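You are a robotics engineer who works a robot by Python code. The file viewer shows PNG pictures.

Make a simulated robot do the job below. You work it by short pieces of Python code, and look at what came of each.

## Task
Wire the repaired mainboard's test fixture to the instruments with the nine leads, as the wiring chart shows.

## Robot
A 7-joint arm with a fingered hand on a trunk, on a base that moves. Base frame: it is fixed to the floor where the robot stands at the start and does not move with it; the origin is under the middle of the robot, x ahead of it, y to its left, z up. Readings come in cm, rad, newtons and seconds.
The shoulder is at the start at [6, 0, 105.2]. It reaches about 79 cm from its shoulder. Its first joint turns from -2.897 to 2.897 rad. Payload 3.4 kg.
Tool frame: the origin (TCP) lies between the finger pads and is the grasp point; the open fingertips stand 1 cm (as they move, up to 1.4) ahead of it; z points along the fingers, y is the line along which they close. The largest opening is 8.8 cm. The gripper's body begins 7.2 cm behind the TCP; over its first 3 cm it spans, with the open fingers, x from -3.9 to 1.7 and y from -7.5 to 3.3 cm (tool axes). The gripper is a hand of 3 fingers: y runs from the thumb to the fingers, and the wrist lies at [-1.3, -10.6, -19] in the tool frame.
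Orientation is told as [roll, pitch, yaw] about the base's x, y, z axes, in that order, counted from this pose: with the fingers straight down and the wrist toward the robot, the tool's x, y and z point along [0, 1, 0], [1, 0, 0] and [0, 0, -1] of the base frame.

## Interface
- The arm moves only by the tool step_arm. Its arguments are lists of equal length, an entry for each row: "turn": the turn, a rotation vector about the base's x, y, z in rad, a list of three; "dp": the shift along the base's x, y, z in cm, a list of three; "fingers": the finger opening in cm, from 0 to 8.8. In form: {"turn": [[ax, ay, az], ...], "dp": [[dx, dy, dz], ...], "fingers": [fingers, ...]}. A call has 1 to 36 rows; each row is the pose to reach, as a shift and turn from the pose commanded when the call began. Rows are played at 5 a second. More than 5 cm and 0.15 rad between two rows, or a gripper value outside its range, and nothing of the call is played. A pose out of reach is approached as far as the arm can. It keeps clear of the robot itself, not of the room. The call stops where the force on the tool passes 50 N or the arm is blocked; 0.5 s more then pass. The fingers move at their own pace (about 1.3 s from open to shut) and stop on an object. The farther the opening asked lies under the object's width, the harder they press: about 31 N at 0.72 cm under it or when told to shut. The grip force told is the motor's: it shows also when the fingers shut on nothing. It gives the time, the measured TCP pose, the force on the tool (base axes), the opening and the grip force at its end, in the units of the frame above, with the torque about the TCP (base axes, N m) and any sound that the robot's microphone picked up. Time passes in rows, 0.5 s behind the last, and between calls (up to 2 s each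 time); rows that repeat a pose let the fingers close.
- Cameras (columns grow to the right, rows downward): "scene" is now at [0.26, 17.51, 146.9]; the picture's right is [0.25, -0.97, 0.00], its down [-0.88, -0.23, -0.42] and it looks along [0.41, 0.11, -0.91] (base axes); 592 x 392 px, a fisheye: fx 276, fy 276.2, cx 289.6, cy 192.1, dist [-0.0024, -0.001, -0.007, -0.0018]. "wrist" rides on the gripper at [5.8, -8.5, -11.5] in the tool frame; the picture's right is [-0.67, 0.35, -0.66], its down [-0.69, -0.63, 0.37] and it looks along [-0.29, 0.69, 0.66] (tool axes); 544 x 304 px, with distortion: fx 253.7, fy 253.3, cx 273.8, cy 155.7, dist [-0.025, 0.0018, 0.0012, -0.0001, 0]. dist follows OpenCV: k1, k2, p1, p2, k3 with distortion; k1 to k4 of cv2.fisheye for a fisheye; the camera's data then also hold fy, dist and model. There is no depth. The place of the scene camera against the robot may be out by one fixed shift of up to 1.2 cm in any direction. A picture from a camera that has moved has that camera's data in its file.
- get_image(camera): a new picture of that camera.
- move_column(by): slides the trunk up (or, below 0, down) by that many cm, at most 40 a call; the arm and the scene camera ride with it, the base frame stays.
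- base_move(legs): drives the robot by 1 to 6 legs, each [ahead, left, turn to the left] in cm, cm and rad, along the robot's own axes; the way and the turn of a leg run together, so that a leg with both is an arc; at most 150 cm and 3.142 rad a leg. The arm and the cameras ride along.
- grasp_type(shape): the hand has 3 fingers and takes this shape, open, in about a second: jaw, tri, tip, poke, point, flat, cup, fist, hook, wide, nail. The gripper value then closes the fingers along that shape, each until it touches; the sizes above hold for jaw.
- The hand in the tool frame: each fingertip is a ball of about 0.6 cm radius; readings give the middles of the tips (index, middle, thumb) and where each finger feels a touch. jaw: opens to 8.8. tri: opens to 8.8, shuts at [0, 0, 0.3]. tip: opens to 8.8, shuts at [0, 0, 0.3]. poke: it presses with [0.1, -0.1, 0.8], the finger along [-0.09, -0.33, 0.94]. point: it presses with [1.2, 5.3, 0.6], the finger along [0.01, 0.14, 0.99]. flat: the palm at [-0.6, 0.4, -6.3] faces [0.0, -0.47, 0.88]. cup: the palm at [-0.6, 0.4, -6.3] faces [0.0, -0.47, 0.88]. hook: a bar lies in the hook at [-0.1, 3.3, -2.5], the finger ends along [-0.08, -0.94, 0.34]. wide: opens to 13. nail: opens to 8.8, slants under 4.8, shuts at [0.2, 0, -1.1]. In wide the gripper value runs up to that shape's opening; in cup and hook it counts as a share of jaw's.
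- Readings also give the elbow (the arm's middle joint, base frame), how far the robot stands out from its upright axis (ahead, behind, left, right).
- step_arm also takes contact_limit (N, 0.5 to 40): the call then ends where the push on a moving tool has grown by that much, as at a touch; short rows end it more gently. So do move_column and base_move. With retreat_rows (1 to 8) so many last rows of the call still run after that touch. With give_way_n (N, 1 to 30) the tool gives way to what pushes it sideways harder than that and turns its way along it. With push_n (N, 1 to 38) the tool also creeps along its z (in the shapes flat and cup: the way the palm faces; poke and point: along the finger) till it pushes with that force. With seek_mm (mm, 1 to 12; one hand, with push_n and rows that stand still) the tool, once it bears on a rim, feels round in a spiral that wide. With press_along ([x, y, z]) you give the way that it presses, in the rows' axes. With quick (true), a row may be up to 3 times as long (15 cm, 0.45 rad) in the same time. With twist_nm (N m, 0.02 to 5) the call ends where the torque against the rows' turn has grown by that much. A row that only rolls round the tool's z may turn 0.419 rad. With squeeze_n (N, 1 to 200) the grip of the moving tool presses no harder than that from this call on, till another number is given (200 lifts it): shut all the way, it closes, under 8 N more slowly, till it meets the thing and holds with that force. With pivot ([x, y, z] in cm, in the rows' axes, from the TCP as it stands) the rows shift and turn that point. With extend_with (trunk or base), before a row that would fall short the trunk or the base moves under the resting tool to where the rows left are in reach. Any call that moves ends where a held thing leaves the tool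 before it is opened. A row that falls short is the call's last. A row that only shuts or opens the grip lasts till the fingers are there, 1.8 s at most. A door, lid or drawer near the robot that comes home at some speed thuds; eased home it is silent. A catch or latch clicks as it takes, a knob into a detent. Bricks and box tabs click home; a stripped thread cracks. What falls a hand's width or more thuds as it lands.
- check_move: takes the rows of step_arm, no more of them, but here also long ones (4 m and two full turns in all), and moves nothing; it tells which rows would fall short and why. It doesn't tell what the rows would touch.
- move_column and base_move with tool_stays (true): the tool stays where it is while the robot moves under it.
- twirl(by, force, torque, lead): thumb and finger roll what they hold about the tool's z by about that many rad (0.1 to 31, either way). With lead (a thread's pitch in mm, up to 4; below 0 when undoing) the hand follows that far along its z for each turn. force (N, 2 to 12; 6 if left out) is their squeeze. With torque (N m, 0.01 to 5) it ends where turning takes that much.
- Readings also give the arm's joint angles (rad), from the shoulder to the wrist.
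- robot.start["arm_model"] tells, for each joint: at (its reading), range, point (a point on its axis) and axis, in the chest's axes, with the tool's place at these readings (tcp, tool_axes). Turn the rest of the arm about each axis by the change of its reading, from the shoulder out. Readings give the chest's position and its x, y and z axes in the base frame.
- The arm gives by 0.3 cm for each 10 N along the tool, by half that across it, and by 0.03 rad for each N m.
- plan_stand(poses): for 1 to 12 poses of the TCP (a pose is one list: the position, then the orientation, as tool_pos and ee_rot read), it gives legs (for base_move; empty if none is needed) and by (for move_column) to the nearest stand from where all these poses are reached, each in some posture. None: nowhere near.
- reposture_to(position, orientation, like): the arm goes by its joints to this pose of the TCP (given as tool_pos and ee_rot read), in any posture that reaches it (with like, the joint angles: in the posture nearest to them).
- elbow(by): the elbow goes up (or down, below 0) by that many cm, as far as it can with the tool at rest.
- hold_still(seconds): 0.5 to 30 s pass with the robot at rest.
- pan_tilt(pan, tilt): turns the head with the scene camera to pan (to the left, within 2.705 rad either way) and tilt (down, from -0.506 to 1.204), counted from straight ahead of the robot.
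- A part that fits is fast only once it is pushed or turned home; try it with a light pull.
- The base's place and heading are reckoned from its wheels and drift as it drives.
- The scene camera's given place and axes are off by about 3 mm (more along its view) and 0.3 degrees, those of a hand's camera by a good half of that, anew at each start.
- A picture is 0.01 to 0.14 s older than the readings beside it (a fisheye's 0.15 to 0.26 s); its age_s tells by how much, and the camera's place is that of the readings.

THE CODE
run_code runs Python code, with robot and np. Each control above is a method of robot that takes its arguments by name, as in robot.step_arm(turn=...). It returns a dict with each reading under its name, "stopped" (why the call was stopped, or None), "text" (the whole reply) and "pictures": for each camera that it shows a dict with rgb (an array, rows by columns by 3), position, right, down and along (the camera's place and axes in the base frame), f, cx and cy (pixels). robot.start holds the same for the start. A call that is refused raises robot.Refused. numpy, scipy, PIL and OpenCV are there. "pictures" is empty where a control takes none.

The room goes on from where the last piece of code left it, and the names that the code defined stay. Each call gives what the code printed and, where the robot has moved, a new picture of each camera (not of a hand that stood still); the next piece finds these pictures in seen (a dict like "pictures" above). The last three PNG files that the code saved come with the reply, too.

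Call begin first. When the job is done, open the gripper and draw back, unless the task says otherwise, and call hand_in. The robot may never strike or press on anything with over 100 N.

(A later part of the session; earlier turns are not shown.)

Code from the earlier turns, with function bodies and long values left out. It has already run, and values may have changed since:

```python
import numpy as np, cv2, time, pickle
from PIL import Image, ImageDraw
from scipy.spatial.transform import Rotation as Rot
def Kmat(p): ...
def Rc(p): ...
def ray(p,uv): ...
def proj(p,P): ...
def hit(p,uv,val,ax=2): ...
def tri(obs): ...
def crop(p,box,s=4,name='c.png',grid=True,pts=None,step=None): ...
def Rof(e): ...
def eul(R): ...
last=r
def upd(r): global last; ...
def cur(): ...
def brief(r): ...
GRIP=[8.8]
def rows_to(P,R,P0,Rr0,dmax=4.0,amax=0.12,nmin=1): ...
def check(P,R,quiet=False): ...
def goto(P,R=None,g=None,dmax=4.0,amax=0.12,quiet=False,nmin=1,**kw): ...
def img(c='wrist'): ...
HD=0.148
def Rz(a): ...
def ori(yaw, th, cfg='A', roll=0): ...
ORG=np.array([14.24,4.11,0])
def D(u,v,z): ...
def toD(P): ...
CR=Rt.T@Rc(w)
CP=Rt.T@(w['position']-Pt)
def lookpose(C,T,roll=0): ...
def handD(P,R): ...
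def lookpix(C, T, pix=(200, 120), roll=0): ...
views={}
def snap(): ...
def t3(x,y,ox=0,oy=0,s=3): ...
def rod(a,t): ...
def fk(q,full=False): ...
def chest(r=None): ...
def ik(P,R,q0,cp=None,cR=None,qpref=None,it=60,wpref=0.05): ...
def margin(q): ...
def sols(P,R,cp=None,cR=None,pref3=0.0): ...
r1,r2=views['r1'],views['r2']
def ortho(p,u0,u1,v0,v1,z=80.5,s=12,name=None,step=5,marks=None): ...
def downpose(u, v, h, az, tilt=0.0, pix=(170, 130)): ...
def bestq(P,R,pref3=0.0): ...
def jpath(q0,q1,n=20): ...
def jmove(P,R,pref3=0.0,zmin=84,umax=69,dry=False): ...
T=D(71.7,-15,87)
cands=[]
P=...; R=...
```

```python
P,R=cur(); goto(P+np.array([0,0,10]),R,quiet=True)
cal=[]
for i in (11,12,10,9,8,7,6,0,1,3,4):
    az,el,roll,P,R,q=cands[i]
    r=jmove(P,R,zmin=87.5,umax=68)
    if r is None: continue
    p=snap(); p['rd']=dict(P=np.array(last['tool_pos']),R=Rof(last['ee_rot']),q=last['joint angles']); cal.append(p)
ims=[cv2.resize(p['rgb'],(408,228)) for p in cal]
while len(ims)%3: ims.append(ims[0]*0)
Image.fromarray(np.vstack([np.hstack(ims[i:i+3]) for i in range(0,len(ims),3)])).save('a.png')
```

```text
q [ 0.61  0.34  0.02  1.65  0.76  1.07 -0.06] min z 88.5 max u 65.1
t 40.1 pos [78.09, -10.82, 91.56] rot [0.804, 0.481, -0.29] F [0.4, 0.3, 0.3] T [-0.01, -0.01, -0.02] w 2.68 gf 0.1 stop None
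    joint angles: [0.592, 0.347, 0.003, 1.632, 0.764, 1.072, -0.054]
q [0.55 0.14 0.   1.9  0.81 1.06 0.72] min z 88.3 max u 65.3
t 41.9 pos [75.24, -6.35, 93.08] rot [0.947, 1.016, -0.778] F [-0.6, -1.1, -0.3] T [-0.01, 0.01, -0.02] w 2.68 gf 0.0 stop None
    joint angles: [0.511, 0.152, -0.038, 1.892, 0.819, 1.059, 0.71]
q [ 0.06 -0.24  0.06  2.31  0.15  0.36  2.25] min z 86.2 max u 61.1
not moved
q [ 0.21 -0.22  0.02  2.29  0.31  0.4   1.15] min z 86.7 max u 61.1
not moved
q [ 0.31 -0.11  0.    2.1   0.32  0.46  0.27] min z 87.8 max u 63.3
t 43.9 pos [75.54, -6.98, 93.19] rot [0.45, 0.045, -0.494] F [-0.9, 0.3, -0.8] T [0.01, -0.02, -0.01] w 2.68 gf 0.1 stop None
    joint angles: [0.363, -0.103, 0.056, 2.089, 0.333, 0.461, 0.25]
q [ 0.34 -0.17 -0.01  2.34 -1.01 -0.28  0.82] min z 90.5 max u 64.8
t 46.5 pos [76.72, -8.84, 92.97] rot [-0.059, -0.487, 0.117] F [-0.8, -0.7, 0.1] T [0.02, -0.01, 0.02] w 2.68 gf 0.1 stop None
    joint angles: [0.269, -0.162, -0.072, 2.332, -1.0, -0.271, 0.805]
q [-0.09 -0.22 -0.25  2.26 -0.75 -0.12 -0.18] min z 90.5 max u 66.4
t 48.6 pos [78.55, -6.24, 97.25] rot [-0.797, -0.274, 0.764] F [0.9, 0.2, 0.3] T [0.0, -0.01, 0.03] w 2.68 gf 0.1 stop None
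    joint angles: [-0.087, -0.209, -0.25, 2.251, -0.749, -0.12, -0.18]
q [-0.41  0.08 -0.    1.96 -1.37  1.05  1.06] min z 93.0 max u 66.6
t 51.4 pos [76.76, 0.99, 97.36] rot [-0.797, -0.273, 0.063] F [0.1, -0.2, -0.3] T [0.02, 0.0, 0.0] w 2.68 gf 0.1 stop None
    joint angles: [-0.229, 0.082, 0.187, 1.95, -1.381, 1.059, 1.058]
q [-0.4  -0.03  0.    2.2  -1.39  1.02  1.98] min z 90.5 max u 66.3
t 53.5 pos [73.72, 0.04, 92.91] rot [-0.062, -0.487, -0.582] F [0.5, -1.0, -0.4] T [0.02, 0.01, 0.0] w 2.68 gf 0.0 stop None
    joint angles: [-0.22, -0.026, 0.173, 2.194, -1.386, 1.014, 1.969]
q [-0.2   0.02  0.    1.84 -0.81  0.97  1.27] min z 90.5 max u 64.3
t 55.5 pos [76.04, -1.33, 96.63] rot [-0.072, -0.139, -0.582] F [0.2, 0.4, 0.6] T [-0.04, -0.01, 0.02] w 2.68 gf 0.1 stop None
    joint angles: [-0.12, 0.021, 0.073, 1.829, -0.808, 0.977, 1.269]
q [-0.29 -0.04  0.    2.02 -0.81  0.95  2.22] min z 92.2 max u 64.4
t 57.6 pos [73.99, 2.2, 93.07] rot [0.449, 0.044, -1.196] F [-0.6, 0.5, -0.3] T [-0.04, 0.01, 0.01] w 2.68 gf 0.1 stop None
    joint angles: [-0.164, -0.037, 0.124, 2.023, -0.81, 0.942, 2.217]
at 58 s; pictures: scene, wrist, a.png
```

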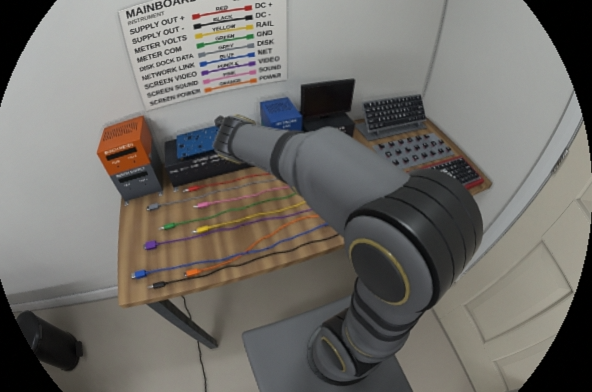

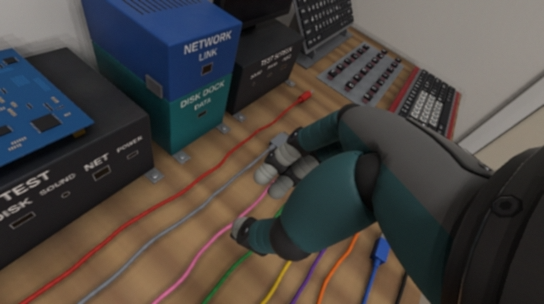

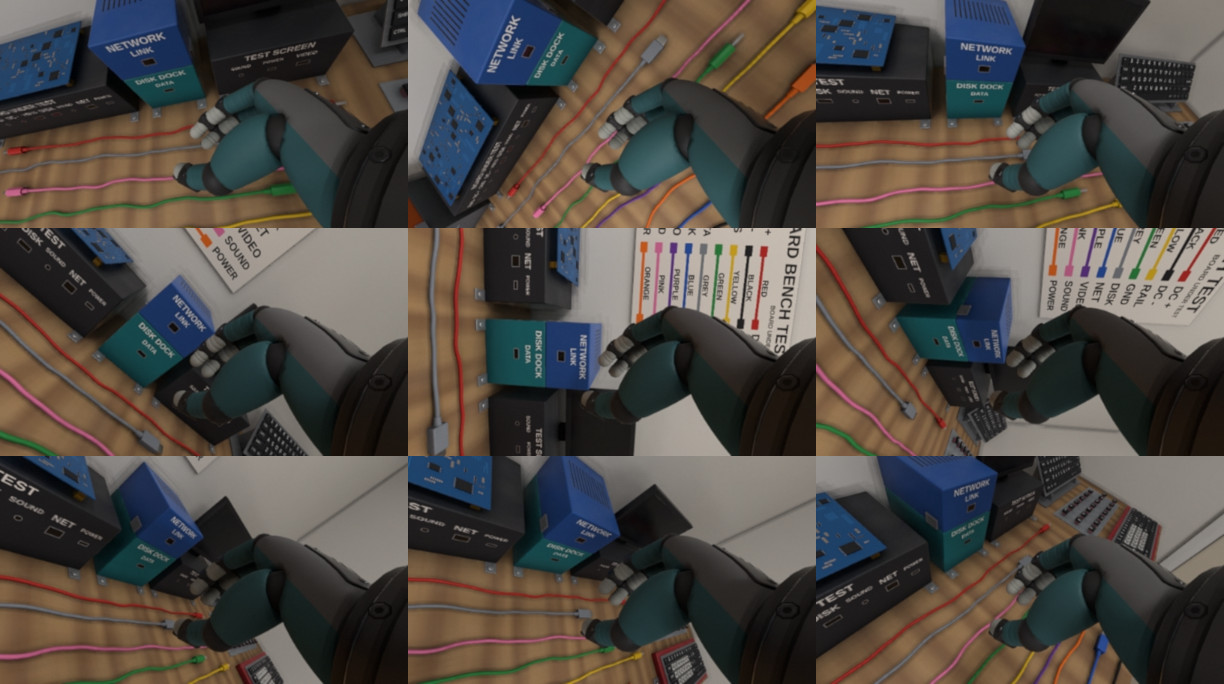

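```python
from scipy.optimize import least_squares
HMASK=np.ones((304,544),np.uint8)
cv2.fillPoly(HMASK,[np.array([(195,303),(195,262),(222,215),(248,165),(265,130),(335,98),(420,112),(544,135),(544,303)])],0)
def planegrid(U,v0,v1,z0,z1,s):
    H=int(round((z1-z0)*s));W=int(round((v1-v0)*s))
    zz=z1-(np.arange(H)+.5)/s; vv=v1-(np.arange(W)+.5)/s
    Z,V=np.meshgrid(zz,vv,indexing='ij')
    return np.stack([np.full(Z.size,U),V.ravel(),Z.ravel()],1),H,W
def DD(X): return ORG+np.array(X,float).reshape(-1,3)@Rz(HD).T
def panel(p,U,v0,v1,z0,z1,s=20,mask=True):
    G,H,W=planegrid(U,v0,v1,z0,z1,s); Pw=DD(G)
    uv=proj(p,Pw).astype(np.float32)
    c=(Pw-p['position'])@Rc(p)
    uv[(c[:,2]<0.5)|((np.hypot(c[:,0],c[:,1])>1.5*c[:,2])&(p.get('model')!='fisheye'))]=-10
    mx,my=uv[:,0].reshape(H,W),uv[:,1].reshape(H,W)
    out=cv2.remap(p['rgb'],mx,my,cv2.INTER_CUBIC)
    M=HMASK if (mask and p['rgb'].shape[0]==304) else np.ones(p['rgb'].shape[:2],np.uint8)
    return out,cv2.remap(M,mx,my,cv2.INTER_NEAREST)
def gray(a): 
    g=a.astype(np.float32).min(2) if a.ndim==3 else a.astype(np.float32)
    return g
def match(tmpl,im):
    res=cv2.matchTemplate(cv2.GaussianBlur(gray(im),(0,0),1.0),cv2.GaussianBlur(gray(tmpl),(0,0),1.0),cv2.TM_CCOEFF_NORMED)
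    _,mx,_,(x,y)=cv2.minMaxLoc(res)
    if 0<x<res.shape[1]-1 and 0<y<res.shape[0]-1:
        dx=0.5*(res[y,x-1]-res[y,x+1])/(res[y,x-1]-2*res[y,x]+res[y,x+1]);dy=0.5*(res[y-1,x]-res[y+1,x])/(res[y-1,x]-2*res[y,x]+res[y+1,x])
        return x+dx,y+dy,mx
    return x,y,0
allv=cal+[r1,r2]
U0=71.7
feat=[(-1.3,85.3),(-4.3,85.3),(-7.3,85.3),(-10.3,85.3),(-19.4,85.0),(-17.5,87.0),(-21.3,87.0),(-19.4,91.4),(-17.7,93.3),(-21.3,93.3),(-29.4,85.3),(-33.4,85.3),(-37.4,85.3),(-31.5,87.3),(-35.5,87.3),(1.7,85.3),(4.7,85.3)]
obs=[]
for j,(v,z) in enumerate(feat):
    hw,hh=1.4,(1.3 if z<86 or 91<z<92 else 0.8)
    # reference: the most frontal view that sees it
    best=None
    for i,p in enumerate(allv):
        t,m=panel(p,U0,v-hw-.6,v+hw+.6,z-hh-.6,z+hh+.6)
        if m.min()==0: continue
        d=toD(p['position'])-np.array([U0,v,z]); sc=abs(d[0])/np.linalg.norm(d)**2
        if best is None or sc>best[0]: best=(sc,i)
    if best is None: continue
    tm,_=panel(allv[best[1]],U0,v-hw,v+hw,z-hh,z+hh)
    for i,p in enumerate(allv):
        t,m=panel(p,U0,v-hw-.8,v+hw+.8,z-hh-.8,z+hh+.8)
        if m.mean()<0.97: continue
        x,y,mx=match(tm,t)
        if mx>0.8:
            dv=-(x/20-.8);dz=-(y/20-.8)
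            obs.append((i,j,proj(p,D(U0,v+dv,z+dz))[0]))
print(len(obs))
def corr(p,c):
    q=dict(p);Rw=Rc(p);q['position']=np.array(p['position'])+Rw@c[:3]
    Rn=Rw@Rot.from_rotvec(c[3:6]).as_matrix(); q['right'],q['down'],q['along']=Rn.T
    return q
js=sorted(set(o[1] for o in obs))
def resid(x,fixc=False):
    c=x[:6]*(0 if fixc else 1);X=x[6:].reshape(-1,3);cs=[corr(p,c) for p in allv]
    return np.r_[np.concatenate([proj(cs[i],DD(X[js.index(j)]))[0]-uv for i,j,uv in obs]),x[:3]/0.3*0.5,x[3:6]/0.005*0.5]
x0=np.r_[np.zeros(6),np.array([[U0,*feat[j]] for j in js]).ravel()]
for fx in (True,False):
    S=least_squares(resid,x0,args=(fx,),loss='soft_l1',f_scale=0.5)
    e=S.fun[:-6].reshape(-1,2);print('rms',np.sqrt((e**2).mean()),S.x[:6]*[1,1,1,57.3,57.3,57.3])
print(S.x[6:].reshape(-1,3))
for i in range(len(allv)):
    ee=np.array([e[k] for k,o in enumerate(obs) if o[0]==i]); print(i,len(ee),ee.mean(0),ee.std(0))
```

```text
102
rms 1.5374602543645433 [0. 0. 0. 0. 0. 0.]
rms 0.4925338226228115 [ 0.086 -0.013  0.256 -0.405  0.185  0.267]
[[ 70.636  -2.858  86.35 ]
 [ 71.887  -4.674  85.421]
 [ 71.853  -7.694  85.245]
 [ 71.814 -10.661  85.444]
 [ 71.71  -19.692  85.134]
 [ 71.74  -17.813  87.119]
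 [ 71.698 -21.591  87.12 ]
 [ 71.696 -19.719  91.5  ]
 [ 71.724 -18.039  93.377]
 [ 71.657 -21.675  93.208]
 [ 71.617 -29.743  85.356]
 [ 71.58  -33.7    85.369]
 [ 71.484 -37.444  85.085]
 [ 71.576 -31.827  87.331]
 [ 71.542 -35.759  87.337]
 [ 70.635  -0.062  86.349]
 [ 70.793   3.089  86.147]]
0 14 [ 0.052 -0.198] [0.138 0.223]
1 9 [-0.04  -0.226] [0.107 0.141]
2 9 [-1.544  0.498] [0.365 0.088]
3 8 [ 0.589 -0.051] [0.115 0.052]
4 9 [ 0.177 -0.272] [0.063 0.099]
5 10 [-0.193  0.044] [0.118 0.123]
6 8 [-0.397 -0.132] [0.083 0.067]
7 8 [0.74  1.084] [0.275 0.111]
8 14 [-0.02   0.013] [0.091 0.104]
9 6 [0.171 0.337] [0.067 0.076]
10 7 [-0.023 -0.205] [0.063 0.091]
at 58 s; pictures: none, as the robot has not moved
```

```python
CC=S.x[:6].copy()
for p in cal:
    Rw=Rc(p); rd=p['rd']
    print(rd['R'].T@(p['position']-rd['P']),Rot.from_matrix((rd['R']@CR).T@Rw).as_rotvec(),p['age_s'])
ref=None
for k in range(6):
    r=upd(robot.hold_still(seconds=0.7)); p=img()
    g=p['rgb'].astype(np.float32).mean(2)[20:200,10:240]
    if ref is None: ref=g
    print(r['tool_pos'],r['ee_rot'],p['position'],p['along'],r['chest position'],r['robot x, y, heading'],np.round(cv2.phaseCorrelate(ref,g)[0],2))
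    if k==2:
        upd(robot.step_arm(turn=[[0,0,0]]*2,dp=[[0,0,1],[0,0,0]],fingers=[2.5]*2))
```

```text
[  5.903  -8.731 -11.416] [ 0.    -0.002 -0.002] 0.043
[  5.763  -8.583 -11.408] [-0.001 -0.004 -0.   ] 0.026
[  5.905  -8.442 -11.477] [-0.003 -0.002  0.002] 0.023
[  6.053  -8.506 -11.501] [-0.    -0.003  0.001] 0.023
[  5.778  -8.391 -11.77 ] [-0.003 -0.005  0.001] 0.037
[  5.688  -8.523 -11.554] [-0.001 -0.005 -0.001] 0.03
[  5.713  -8.639 -11.639] [ 0.002 -0.003  0.002] 0.04
[  5.825  -8.587 -11.566] [ 0.001 -0.003  0.003] 0.013
[  5.761  -8.691 -11.533] [-0.    -0.001  0.001] 0.02
[73.99, 2.18, 93.07] [0.449, 0.044, -1.196] [ 71.19   9.82 106.34] [ 0.27  -0.607 -0.748] [26.48, -6.66, 93.26] [26.61, -6.56, 0.149] [-0.  0.]
[73.99, 2.18, 93.07] [0.449, 0.044, -1.196] [ 71.19   9.82 106.34] [ 0.27  -0.607 -0.748] [26.48, -6.66, 93.26] [26.61, -6.56, 0.149] [ 0. -0.]
[73.99, 2.18, 93.07] [0.449, 0.044, -1.196] [ 71.19   9.82 106.34] [ 0.27  -0.607 -0.748] [26.48, -6.66, 93.26] [26.61, -6.56, 0.149] [-0.   -0.02]
[74.0, 2.16, 92.96] [0.45, 0.044, -1.197] [ 71.21   9.78 106.33] [ 0.27  -0.607 -0.748] [26.48, -6.66, 93.26] [26.61, -6.56, 0.149] [-0.48  0.37]
[74.0, 2.16, 92.96] [0.45, 0.044, -1.197] [ 71.21   9.78 106.33] [ 0.27  -0.607 -0.748] [26.48, -6.66, 93.26] [26.61, -6.56, 0.149] [-0.49  0.38]
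[74.0, 2.16, 92.96] [0.45, 0.044, -1.197] [ 71.21   9.78 106.33] [ 0.27  -0.607 -0.748] [26.48, -6.66, 93.26] [26.61, -6.56, 0.149] [-0.48  0.38]
at 63 s; pictures: scene, wrist
```

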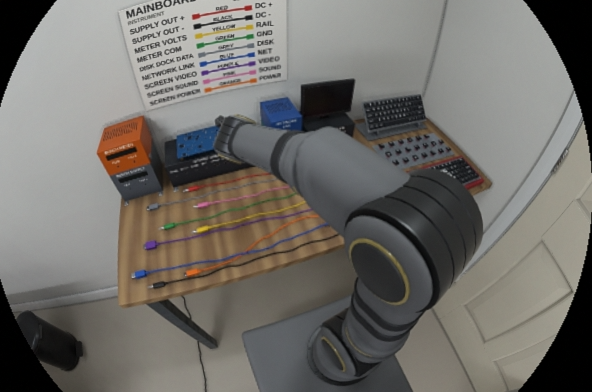

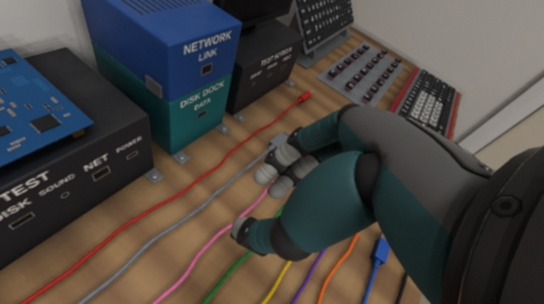

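```python
CP=np.array([5.82,-8.57,-11.54]); CR=CR@Rot.from_rotvec([-0.0005,-0.003,0.001]).as_matrix()
def snap(t=0.5):
    upd(robot.hold_still(seconds=t)); p=corr(img(),CC)
    p['rd']=dict(P=np.array(last['tool_pos']),R=Rof(last['ee_rot']),q=last['joint angles']); return p
def grip(g,n=3,**kw):
    GRIP[0]=g
    return upd(robot.step_arm(turn=[[0,0,0]]*n,dp=[[0,0,0]]*n,fingers=[g]*n,**kw))
jmove(D(50,-10,98),ori(np.pi/2,0.15,'B'))
ims=[]
for sh in ('jaw','tri','tip','nail'):
    upd(robot.grasp_type(shape=sh))
    for g in (4,3,2,1.2,0.4):
        r=grip(g); print(sh,g,r['gripper_width'],r['fingertips'],r['tool_pos'])
        if g in (2,): ims.append(np.array(crop(snap(),(190,90,400,280),3,None)))
Image.fromarray(np.vstack([np.hstack(ims[:2]),np.hstack(ims[2:])])).save('a.png')
upd(robot.grasp_type(shape='jaw')); grip(3.0);
```

```text
q [ 0.08 -0.45  0.01  2.19  0.24  0.78 -0.14] min z 91.7 max u 60.5
t 66.1 pos [65.07, 1.61, 97.96] rot [0.152, 0.001, 0.148] F [-1.5, 0.1, -0.3] T [0.01, 0.02, 0.01] w 2.68 gf 0.2 stop None
    joint angles: [0.047, -0.452, -0.021, 2.185, 0.22, 0.777, -0.124]
jaw 4 3.82 [[0.5, 2.61, 0.28], [-0.88, 2.55, 0.39], [0.02, -2.67, 0.3]] [65.07, 1.62, 97.95]
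jaw 3 3.13 [[0.48, 2.03, 0.34], [-0.92, 2.09, 0.29], [0.04, -2.06, 0.17]] [65.07, 1.62, 97.95]
jaw 2 1.93 [[0.53, 1.48, 0.37], [-0.83, 1.61, 0.31], [0.0, -1.64, 0.19]] [65.07, 1.62, 97.95]
jaw 1.2 1.19 [[0.49, 1.22, 0.28], [-0.84, 1.11, 0.26], [0.04, -1.11, 0.17]] [65.07, 1.62, 97.95]
jaw 0.4 0.39 [[0.49, 0.82, 0.28], [-0.91, 0.76, 0.29], [0.04, -0.92, 0.2]] [65.07, 1.62, 97.95]
tri 4 3.99 [[0.79, 2.56, 0.3], [-0.83, 2.61, 0.38], [0.0, -2.62, 0.3]] [65.07, 1.62, 97.95]
tri 3 3.01 [[0.67, 2.15, 0.36], [-0.69, 2.13, 0.31], [0.04, -2.06, 0.25]] [65.07, 1.62, 97.95]
tri 2 1.93 [[0.7, 1.62, 0.32], [-0.7, 1.64, 0.29], [-0.05, -1.56, 0.27]] [65.07, 1.62, 97.95]
tri 1.2 1.02 [[0.65, 1.31, 0.36], [-0.73, 1.2, 0.35], [0.04, -1.14, 0.31]] [65.07, 1.62, 97.95]
tri 0.4 0.38 [[0.78, 0.83, 0.37], [-0.67, 0.82, 0.3], [-0.03, -0.82, 0.3]] [65.07, 1.62, 97.95]
tip 4 3.83 [[0.02, 2.51, 0.26], [-0.78, -0.28, -3.89], [-0.14, -2.63, 0.27]] [65.07, 1.62, 97.95]
tip 3 2.81 [[-0.09, 1.97, 0.29], [-0.81, -0.26, -4.05], [-0.02, -2.05, 0.25]] [65.07, 1.62, 97.95]
tip 2 1.95 [[-0.01, 1.59, 0.39], [-0.67, -0.36, -4.01], [-0.03, -1.62, 0.15]] [65.07, 1.62, 97.95]
tip 1.2 1.25 [[0.13, 1.13, 0.3], [-0.67, -0.36, -4.01], [-0.02, -1.3, 0.35]] [65.07, 1.62, 97.95]
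tip 0.4 0.3 [[0.06, 0.81, 0.45], [-0.77, -0.37, -4.0], [0.07, -0.8, 0.16]] [65.07, 1.62, 97.95]
nail 4 4.13 [[-0.04, 2.59, -1.03], [-0.77, -0.37, -4.0], [-0.01, -2.58, -1.05]] [65.07, 1.62, 97.95]
nail 3 2.97 [[0.2, 2.12, -1.03], [-0.73, -0.29, -3.94], [0.11, -2.24, -1.09]] [65.07, 1.62, 97.95]
nail 2 1.93 [[0.16, 1.57, -1.02], [-0.73, -0.29, -3.94], [0.19, -1.58, -1.11]] [65.07, 1.62, 97.95]
nail 1.2 1.14 [[0.2, 1.17, -1.06], [-0.81, -0.29, -3.97], [0.21, -1.24, -1.19]] [65.07, 1.62, 97.95]
nail 0.4 0.43 [[0.32, 0.79, -1.16], [-0.64, -0.25, -4.02], [0.26, -0.78, -1.23]] [65.07, 1.62, 97.95]
at 102 s; pictures: scene, wrist, a.png
```

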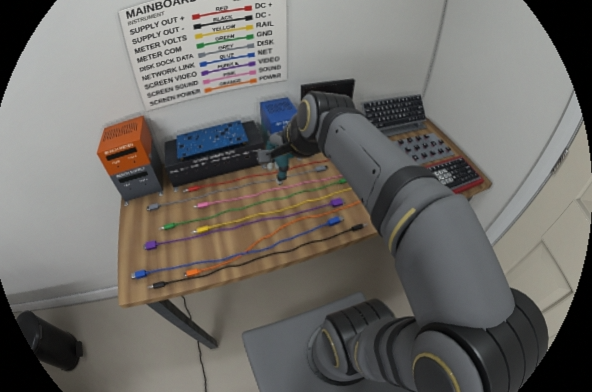

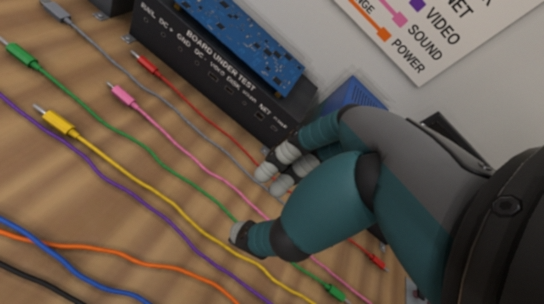

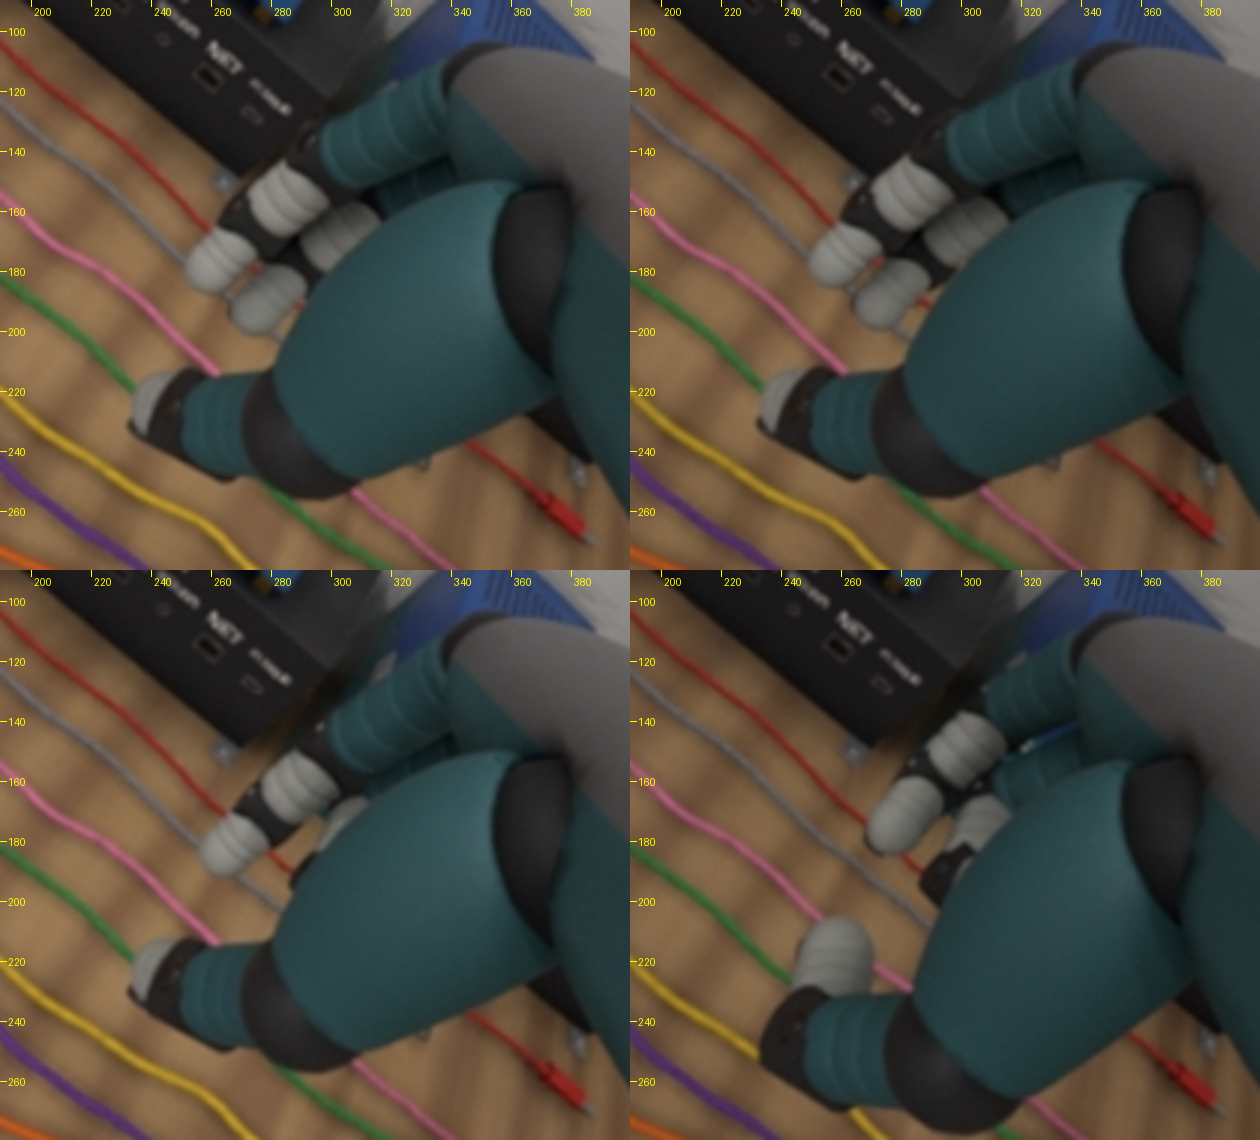

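```python
upd(robot.grasp_type(shape='tri')); grip(1.0)
R=ori(np.pi/2,0.0,'B')
goto(D(52,15,92),R)
print(sols(D(50,17,81),R)[:1])
goto(D(50,17,84),R)
p=snap(); ortho(p,40,72,0,34,z=80.3,s=28,name='a.png',step=2,marks=[(50,17)])
```

```text
t 107.4 pos [63.41, 26.88, 91.92] rot [-0.003, -0.003, 0.149] F [0.5, -0.7, -0.4] T [0.0, -0.03, -0.02] w 0.89 gf 0.0 stop None
    joint angles: [0.175, 0.199, 1.084, 1.838, -0.857, 0.929, 1.295]
    joints allow a turn about the tool's z of: [1.571, -2.793]
[array([-0.943,  0.274, -0.061,  1.997, -0.884,  0.624,  1.56 ])]
t 108.6 pos [61.33, 28.22, 84.06] rot [-0.003, -0.004, 0.151] F [0.6, -0.6, 0.1] T [0.0, 0.04, 0.02] w 0.89 gf 0.1 stop None
    joint angles: [-0.024, 0.339, 0.963, 1.97, -1.129, 0.874, 1.632]
    joints allow a turn about the tool's z of: [1.92, -3.142]
at 109 s; pictures: scene, wrist, a.png
```

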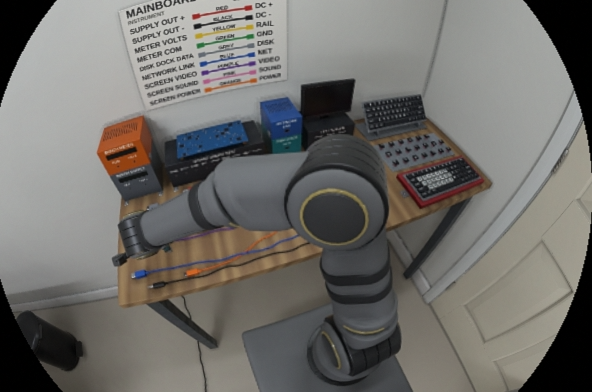

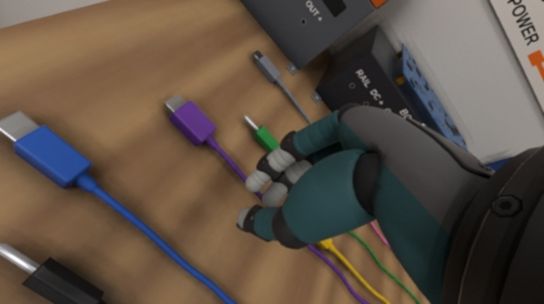

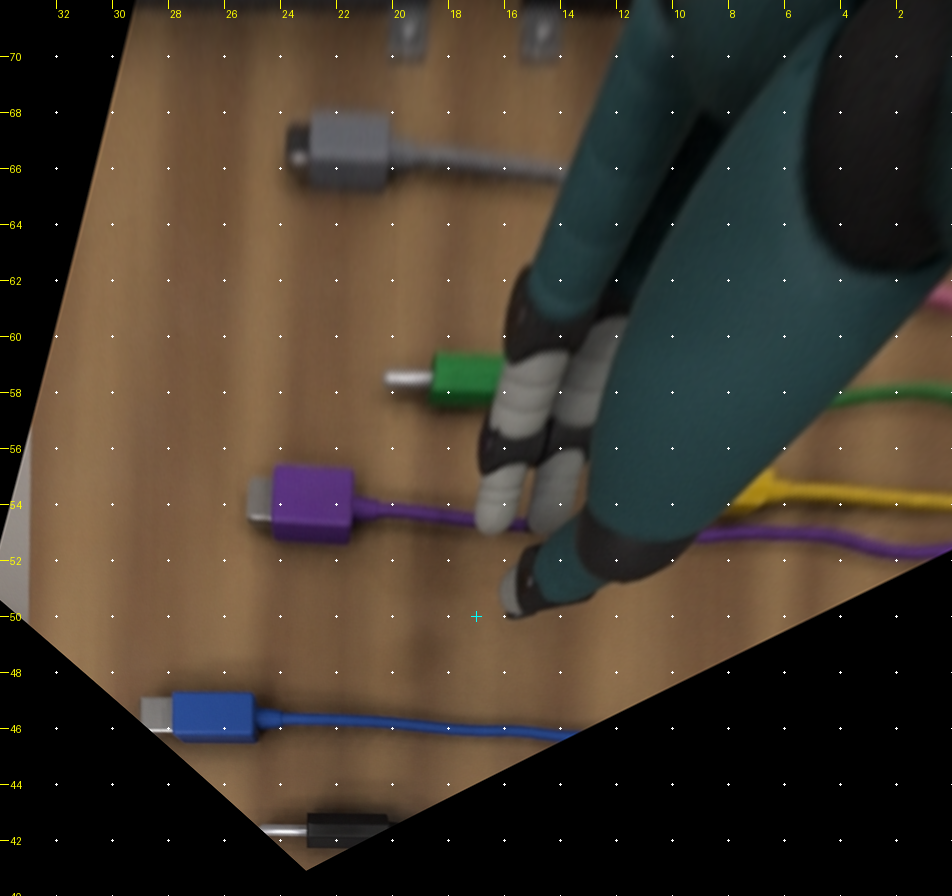

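```python
def rel(dpD,n=None,step=0.3,turn=None,**kw):
    d=Rz(HD)@np.array(dpD,float); n=n or max(1,int(np.ceil(np.linalg.norm(d)/step)))
    t=np.zeros(3) if turn is None else Rz(HD)@np.array(turn,float)
    r=upd(robot.step_arm(turn=[(t*(i+1)/n).tolist() for i in range(n)],dp=[(d*(i+1)/n).tolist() for i in range(n)],fingers=[GRIP[0]]*n,**kw)); return r
goto(D(50,17,82),R,quiet=True)
r=rel([0,0,-2],step=0.1,contact_limit=2); brief(r); print(r['fingertips'])
r=upd(robot.hold_still(seconds=0.6)); brief(r)
ptouch=snap()
r=rel([0,0,5],step=1.5); brief(r)
crop(ptouch,(150,100,400,300),4,'a.png')
```

```text
t 113.6 pos [61.33, 28.16, 81.13] rot [0.006, -0.002, 0.145] F [0.0, -1.1, 2.2] T [-0.01, 0.01, -0.03] w 0.91 gf 0.1 stop stopped in row 13: the force on the tool changed by as much as was asked; the commanded pose now lies on the row's line, as far along as the tool got
    touch: [-, -, [0.26, -1.48, 0.91]]
    joint angles: [-0.091, 0.408, 0.895, 1.997, -1.243, 0.85, 1.752]
    joints allow a turn about the tool's z of: [2.094, -3.84]
    stopped in row 13: the force on the tool changed by as much as was asked; the commanded pose now lies on the row's line, as far along as the tool got
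[[0.71, 1.08, 0.3], [-0.74, 1.11, 0.31], [0.05, -1.15, 0.34]]
t 114.2 pos [61.34, 28.16, 81.12] rot [0.006, -0.002, 0.145] F [-0.4, -1.2, 2.4] T [0.02, 0.02, 0.02] w 1.02 gf 0.1 stop None
    mean force: [0.21, -0.92, 1.97]
    touch: [-, -, [0.37, -1.5, 0.95]]
    joint angles: [-0.091, 0.408, 0.894, 1.997, -1.244, 0.85, 1.752]
t 116.1 pos [61.43, 28.29, 86.01] rot [0.006, -0.002, 0.145] F [0.2, 0.9, -0.2] T [-0.02, -0.02, 0.0] w 1.02 gf 0.1 stop None
    joint angles: [-0.014, 0.293, 0.969, 1.943, -1.051, 0.883, 1.566]
    joints allow a turn about the tool's z of: [1.745, -3.142]
at 116 s; pictures: scene, wrist, a.png
```

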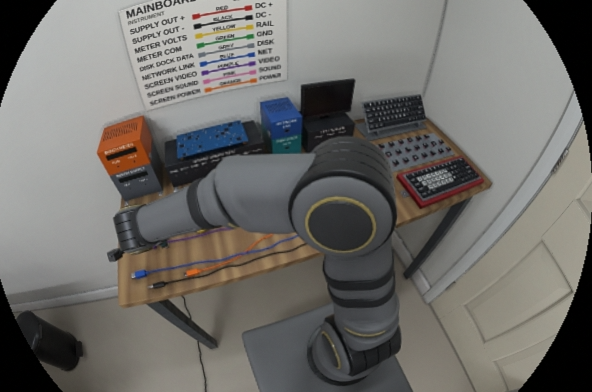

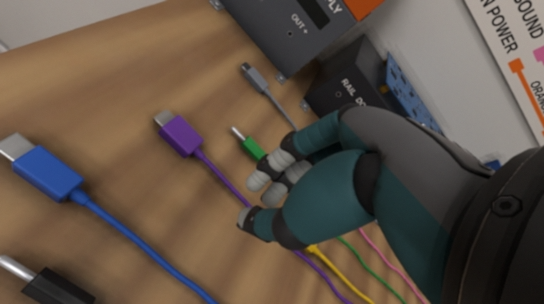

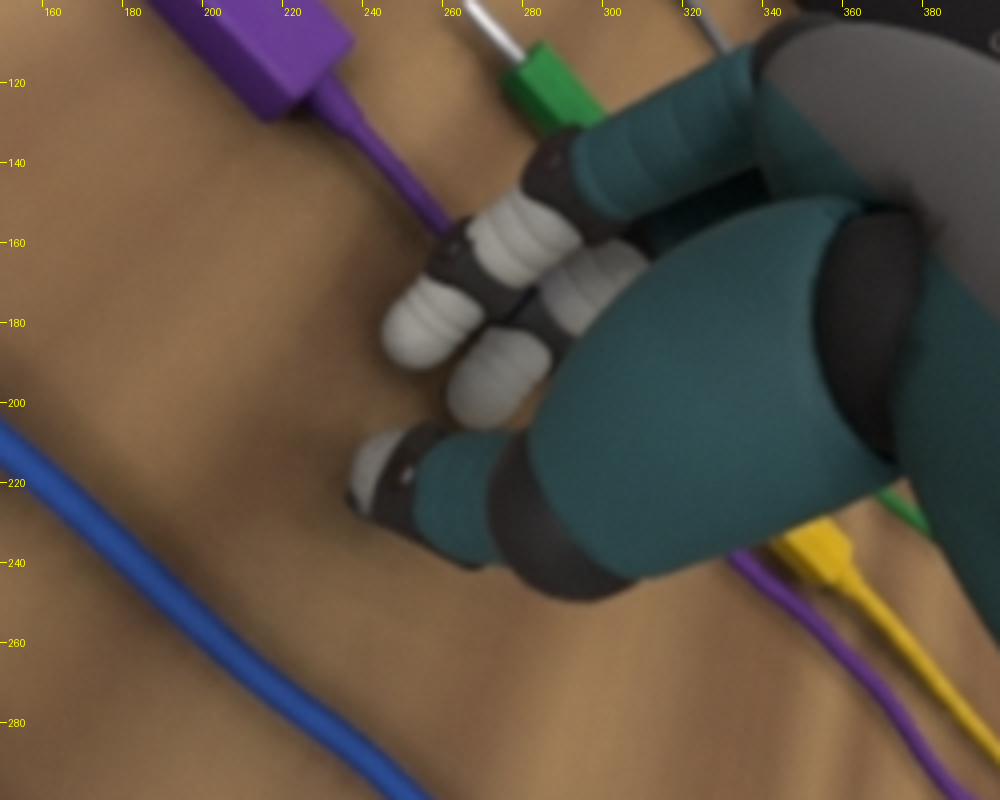

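```python
ZD=80.2
from scipy.optimize import minimize
PL={'grey':dict(W=1.85,H=0.9,TL=1.05,TW=1.2,TH=0.45,hexa=False),'purple':dict(W=2.0,H=1.0,TL=1.05,TW=1.4,TH=0.45,hexa=False),
    'blue':dict(W=1.45,H=1.1,TL=1.4,TW=1.15,TH=0.8,hexa=False),'orange':dict(W=1.25,H=0.8,TL=0.75,TW=0.83,TH=0.26,hexa=False),
    'pink':dict(W=1.2,H=1.05,TL=1.4,TW=0.35,TH=0.35,hexa=True)}
for c in ('red','black','yellow','green'): PL[c]=dict(W=1.2,H=1.05,TL=1.6,TW=0.4,TH=0.4,hexa=True)
for c in PL: PL[c]['L']=2.8
def plugpts(m):
    L,W,H=m['L']/2,m['W']/2,m['H']/2
    sec=[(W,0),(W/2,H),(-W/2,H),(-W,0),(-W/2,-H),(W/2,-H)] if m['hexa'] else [(W,H),(-W,H),(-W,-H),(W,-H)]
    body=np.array([(x,y,z) for x in (-L,L) for y,z in sec])
    ts=[(m['TW']/2*a,m['TH']/2*b) for a,b in ((1,1),(-1,1),(-1,-1),(1,-1))] if not m['hexa'] else [(m['TW']/2*np.cos(t),m['TW']/2*np.sin(t)) for t in np.arange(6)*np.pi/3]
    tong=np.array([(x,y,z) for x in (L,L+m['TL']) for y,z in ts])
    rel_=np.array([(x,r*np.cos(t),r*np.sin(t)) for x,r in ((-L,0.3),(-L-1.0,0.24)) for t in np.arange(8)*np.pi/4])
    return body,tong,rel_
def plugR(yaw,pitch=0,roll=0): return Rz(HD)@Rot.from_euler('xyz',[roll,-pitch,yaw]).as_matrix()
def wire(p,m,C,Rp,im,box,s,col='white'):
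    d=ImageDraw.Draw(im)
    for part in plugpts(m)[:2]:
        uv=(proj(p,C+part@Rp.T)-box[:2]+.5)*s; n=len(uv)//2
        for i in range(n):
            for a,b in ((i,(i+1)%n),(n+i,n+(i+1)%n),(i,n+i)): d.line([*uv[a],*uv[b]],fill=col)
def showplug(p,m,C,Rp,name='a.png',half=50,s=5,extra=None):
    c=proj(p,C)[0]; H_,W_=p['rgb'].shape[:2]
    x0=int(np.clip(c[0]-half,0,W_-2*half));y0=int(np.clip(c[1]-half,0,H_-2*half)); box=(x0,y0,x0+2*half,y0+2*half)
    a=crop(p,box,s,None); b=crop(p,box,s,None,grid=False,pts=extra); wire(p,m,C,Rp,b,np.array(box),s)
    out=Image.fromarray(np.hstack([np.array(a),np.array(b)]))
    if name: out.save(name)
    return out
def hover(u,v,yaw,cfg='B',th=0.1,back=2.5,h=4.0,g=3.2):
    R=ori(yaw,th,cfg); a=np.array([np.cos(yaw),np.sin(yaw),0])
    return D(*(np.array([u,v,ZD+1+h])-a*back)),R
P,R=hover(66.3,21.6,np.pi/2-0.05); P=P+Rz(HD)@np.array([-2,0,0])
goto(D(55,17,89),R,g=3.2,quiet=True); goto(P,R)
h1=snap()
showplug(h1,PL['grey'],D(66.3,21.6,ZD+0.45),plugR(np.pi/2-0.05));
```

```text
t 118.2 pos [74.89, 32.51, 85.38] rot [0.097, 0.002, 0.098] F [-0.1, 0.3, 0.9] T [0.04, 0.03, 0.01] w 3.14 gf 0.0 stop None
    joint angles: [-0.117, 0.717, 0.815, 1.401, -1.169, 0.911, 1.372]
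    joints allow a turn about the tool's z of: [0.873, -1.92]
at 119 s; pictures: scene, wrist, a.png
```

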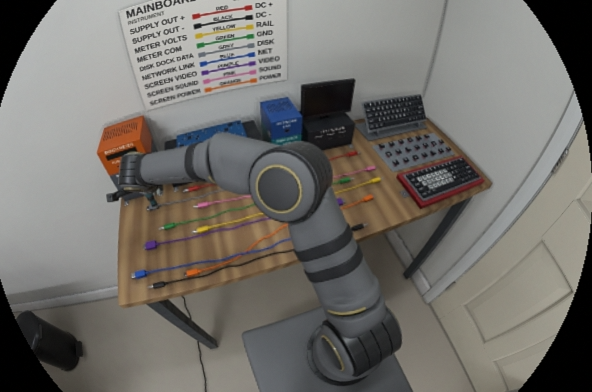

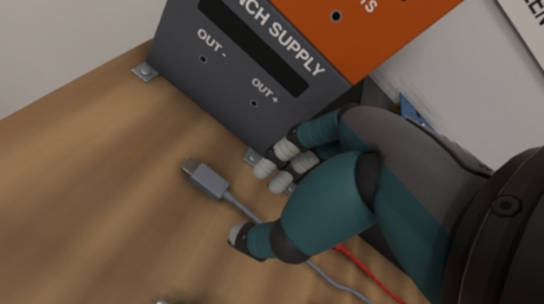

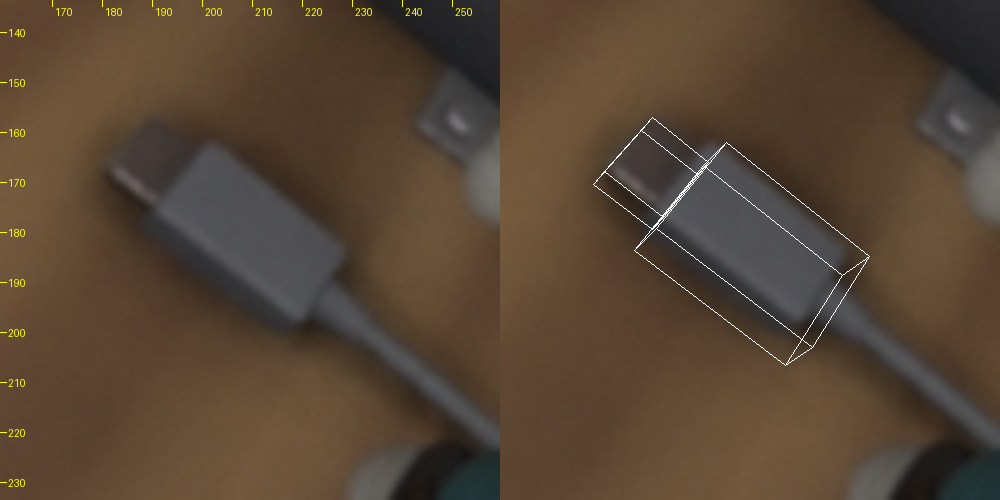

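```python
def chroma(a):
    a=a.astype(np.float32)+3; return a/a.sum(-1,keepdims=True)
def rend(p,parts,C,Rp,box,ss=4):
    W,H=box[2]-box[0],box[3]-box[1]; M=np.zeros((H*ss,W*ss),np.uint8)
    for part in parts:
        uv=(proj(p,C+part@Rp.T)-np.array(box[:2])+.5)*ss-.5
        h=cv2.convexHull(np.round(uv*16).astype(np.int32)); cv2.fillConvexPoly(M,h,255,cv2.LINE_8,4)
    return cv2.resize(M,(W,H),interpolation=cv2.INTER_AREA).astype(np.float32)/255
def alpha_map(p,m,C,Rp,half=45,usemask=True):
    c=proj(p,C)[0]; H_,W_=p['rgb'].shape[:2]
    box=(int(max(0,c[0]-half)),int(max(0,c[1]-half)),int(min(W_,c[0]+half)),int(min(H_,c[1]+half)))
    a=p['rgb'][box[1]:box[3],box[0]:box[2]].astype(np.float32); ch=chroma(a)
    body,tong,rl=plugpts(m)
    B=rend(p,[body],C,Rp,box); inner=cv2.erode((B>0.9).astype(np.uint8),np.ones((5,5)))>0
    if inner.sum()<5: inner=B>0.9
    allm=rend(p,[body,tong,rl],C,Rp,box)>0.1
    near=cv2.dilate(allm.astype(np.uint8),np.ones((13,13)))>0; ring=near&~(cv2.dilate(allm.astype(np.uint8),np.ones((7,7)))>0)
    cf=np.median(ch[inner],0); cb=np.median(ch[ring],0); d=cf-cb
    al=np.clip(((ch-cb)@d)/(d@d),0,1)
    # undo the brightness weighting of mixed pixels
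    s=a.sum(-1); fg=(al>0.85).astype(np.float32); bg=(al<0.15).astype(np.float32)
    sf=cv2.GaussianBlur(s*fg,(0,0),1.5)/(cv2.GaussianBlur(fg,(0,0),1.5)+1e-4); sb=cv2.GaussianBlur(s*bg,(0,0),1.5)/(cv2.GaussianBlur(bg,(0,0),1.5)+1e-4)
    sf=np.maximum(sf,20);sb=np.maximum(sb,20)
    al=np.where((al>0.02)&(al<0.98),al/sf/(al/sf+(1-al)/sb+1e-9),al)
    wgt=(cv2.dilate((B>0.1).astype(np.uint8),np.ones((11,11)))>0).astype(np.float32)
    T=cv2.dilate((rend(p,[tong],C,Rp,box)>0.1).astype(np.uint8),np.ones((3,3)))>0
    if m.get('notong',False): wgt[T]=0
    if usemask: wgt*=HMASK[box[1]:box[3],box[0]:box[2]]
    return box,al,wgt
def fitdesk(ps,col,u,v,yaw,dims=False,usemask=True,iters=2,z=None):
    m=dict(PL[col]); x=np.array([u,v,yaw]+([m['L'],m['W'],m['H']] if dims else []),float)
    if col in('grey','black'): m['withtong']=(col=='grey')
    def unpack(x):
        mm=dict(m)
        if dims: mm['L'],mm['W'],mm['H']=x[3:6]
        return mm,D(x[0],x[1],(z or ZD)+mm['H']/2),plugR(x[2])
    for it in range(iters):
        mm,C,Rp=unpack(x); A=[alpha_map(p,mm,C,Rp,usemask=usemask) for p in ps]
        def res(x):
            mm,C,Rp=unpack(x); b,t,rl=plugpts(mm); out=[]
            for p,(box,al,w) in zip(ps,A):
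                M=cv2.GaussianBlur(rend(p,[b,rl]+([t] if mm.get('withtong') else []),C,Rp,box),(0,0),0.9)
                out.append(((M-al)*w).ravel())
            return np.concatenate(out)
        def jac(x):
            J=[]
            for i in range(len(x)):
                e=np.zeros(len(x));e[i]=0.04 if i!=2 else 0.03; J.append((res(x+e)-res(x-e))/(2*e[i]))
            return np.array(J).T
        for k in range(8):
            J=jac(x);r_=res(x);w_=1/np.sqrt(1+(r_/0.5)**2)
            x=x-np.linalg.solve((J*w_[:,None]).T@J+1e-1*np.eye(len(x)),(J*w_[:,None]).T@r_)
    mm,C,Rp=unpack(x)
    return x,mm,C,Rp,float((res(x)**2).sum()/sum(a[2].sum() for a in A))
t1c=corr(views['t1'],CC); r1c=corr(r1,CC); r2c=corr(r2,CC); calc=[corr(q,CC) for q in cal]
outs=[]
for nm,ps,col,u,v,yaw in (('greyL',[h1,p],'grey',66.3,21.6,1.52),('greyR',[t1c,r2c,r1c,calc[1]],'grey',64.3,-27.5,-1.57),('purpR',[t1c],'purple',51.3,-26.2,-1.6),('purpL',[p,ptouch],'purple',53.7,22.9,1.53),('blueL',[p,seen['wrist']][:1],'blue',46.3,26.4,1.57),('greenR',[t1c,r2c,calc[1]],'green',57.6,-31.8,-1.57)):
    x,mm,C,Rp,e=fitdesk(ps,col,u,v,yaw,dims=True,iters=3); print(nm,x,e)
    outs.append(np.array(showplug(ps[0],mm,C,Rp,None,half=40,s=4)))
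Image.fromarray(np.vstack([np.hstack(outs[i:i+2]) for i in (0,2,4)])).save('a.png')
```

```text
greyL [66.582 21.724  1.503  2.751  1.81   0.347] 0.03486526757478714
greyR [ 64.067 -27.351  -1.599   2.551   1.513   0.667] 0.02392740175127983
purpR [ 51.011 -25.916  -1.628   2.913   2.04    0.293] 0.03465082123875618
purpL [53.645 22.854  1.515  2.709  1.942  0.908] 0.027791760861873627
blueL [46.113 26.077  1.572  2.531  1.39   1.416] 0.048820752650499344
greenR [ 57.243 -31.691  -1.593   2.787   1.329   0.819] 0.028735918924212456
at 119 s; pictures: a.png
```

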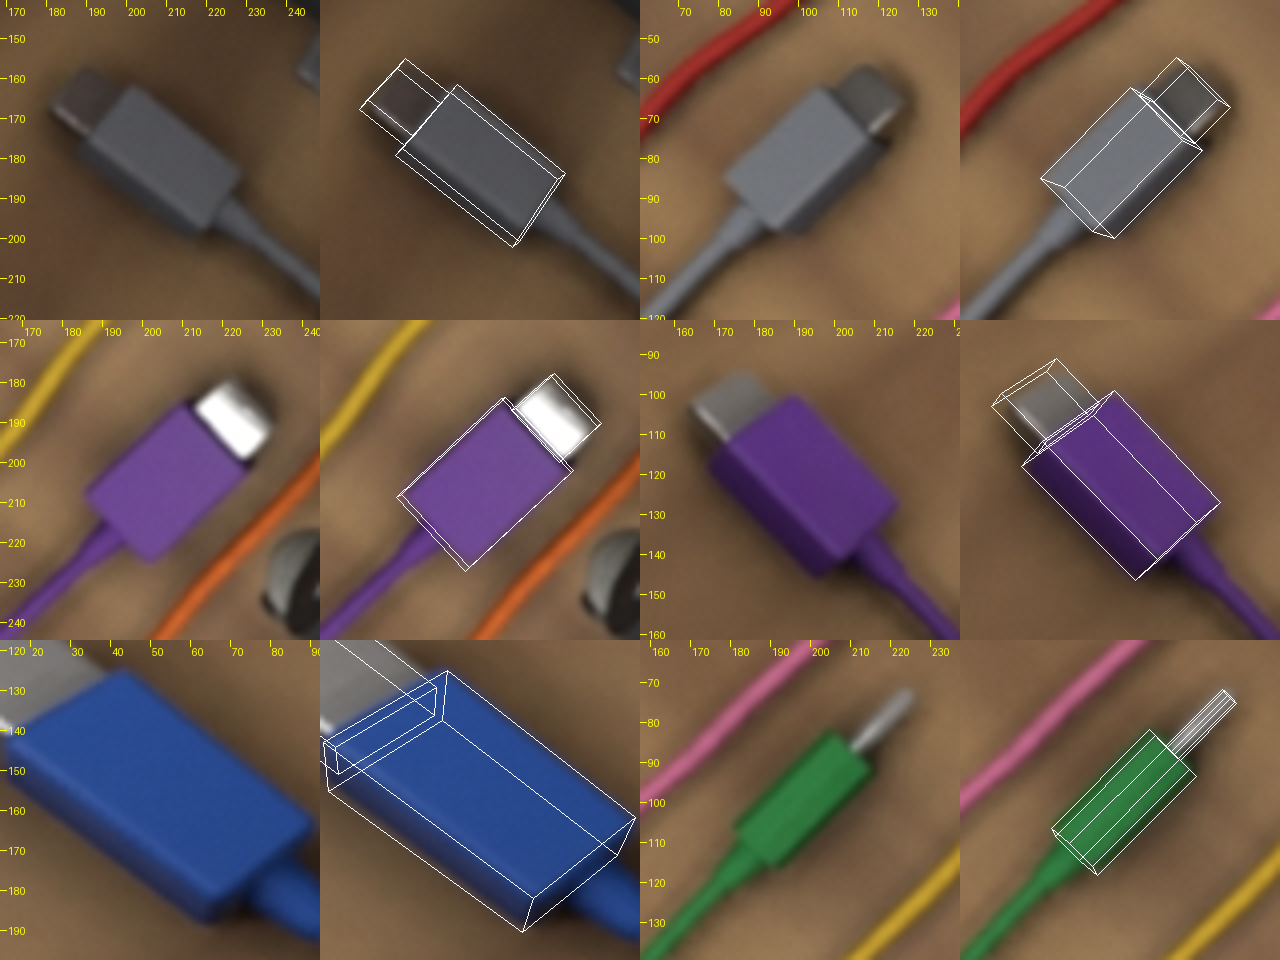

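```python
PL['grey'].update(L=2.6,W=1.6,H=0.8,TL=1.0);PL['purple'].update(L=2.6,W=1.95,H=1.0,TL=0.95);PL['blue'].update(L=2.6,W=1.4,H=1.2);PL['orange'].update(L=2.6);PL['pink'].update(L=2.6)
for c in ('red','black','yellow','green'): PL[c].update(L=2.65)
x,mm,C,Rp,e=fitdesk([h1],'grey',66.4,21.7,1.5); print(x,e)
def settle(P,R,n=2,tol=0.08):
    for k in range(n):
        P0,R0_=cur(); 
        if np.linalg.norm(P-P0)<tol and np.linalg.norm(Rot.from_matrix(R@R0_.T).as_rotvec())<0.006: break
        goto(P,R,quiet=True)
def pregrasp(u,v,yaw,col,cfg='B',th=0.05,off=0.3,extra=1.1,h=1.3,side=0.0):
    a=np.array([np.cos(yaw),np.sin(yaw),0]); b=np.array([-np.sin(yaw),np.cos(yaw),0]); R=ori(yaw,th,cfg)
    P=D(*(np.array([u,v,ZD+0.95+h])-a*(off+0.3*np.sin(th))+b*side))
    goto(P+np.array([0,0,1.0]),R,g=PL[col]['W']+extra,quiet=True); goto(P,R,quiet=True); settle(P,R); brief(last)
    return P,R
def down(h=1.7):
    r=rel([0,0,-h],step=0.12,contact_limit=2); brief(r); return r
def close(f=15,n=5):
    r=grip(0.0,n,squeeze_n=f); brief(r); print(r['fingertips']); return r
pregrasp(*x,'grey')
p=snap(); 
down()
p2=snap()
Image.fromarray(np.hstack([np.array(crop(q,(190,130,330,270),4,None)) for q in (p,p2)])).save('a.png')
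```

```text
[66.449 21.807  1.51 ] 0.035693466663360596
t 122.1 pos [76.71, 34.98, 82.39] rot [0.047, 0.001, 0.088] F [0.2, -0.8, 0.3] T [0.0, 0.0, -0.01] w 2.77 gf 0.2 stop None
    joint angles: [-0.267, 0.888, 0.738, 1.183, -1.222, 0.977, 1.342]
    joints allow a turn about the tool's z of: [0.524, -1.745]
t 125.8 pos [76.77, 35.11, 81.04] rot [0.047, 0.001, 0.088] F [-1.5, 0.4, 0.9] T [0.01, -0.01, 0.01] w 2.78 gf 0.0 stop stopped in row 14: the force on the tool changed by as much as was asked; the commanded pose now lies on the row's line, as far along as the tool got
    touch: [-, [-1.12, 1.88, 0.97], -]
    joint angles: [-0.276, 0.904, 0.717, 1.194, -1.236, 0.955, 1.367]
    joints allow a turn about the tool's z of: [0.698, -1.745]
    stopped in row 14: the force on the tool changed by as much as was asked; the commanded pose now lies on the row's line, as far along as the tool got
at 126 s; pictures: scene, wrist, a.png
```

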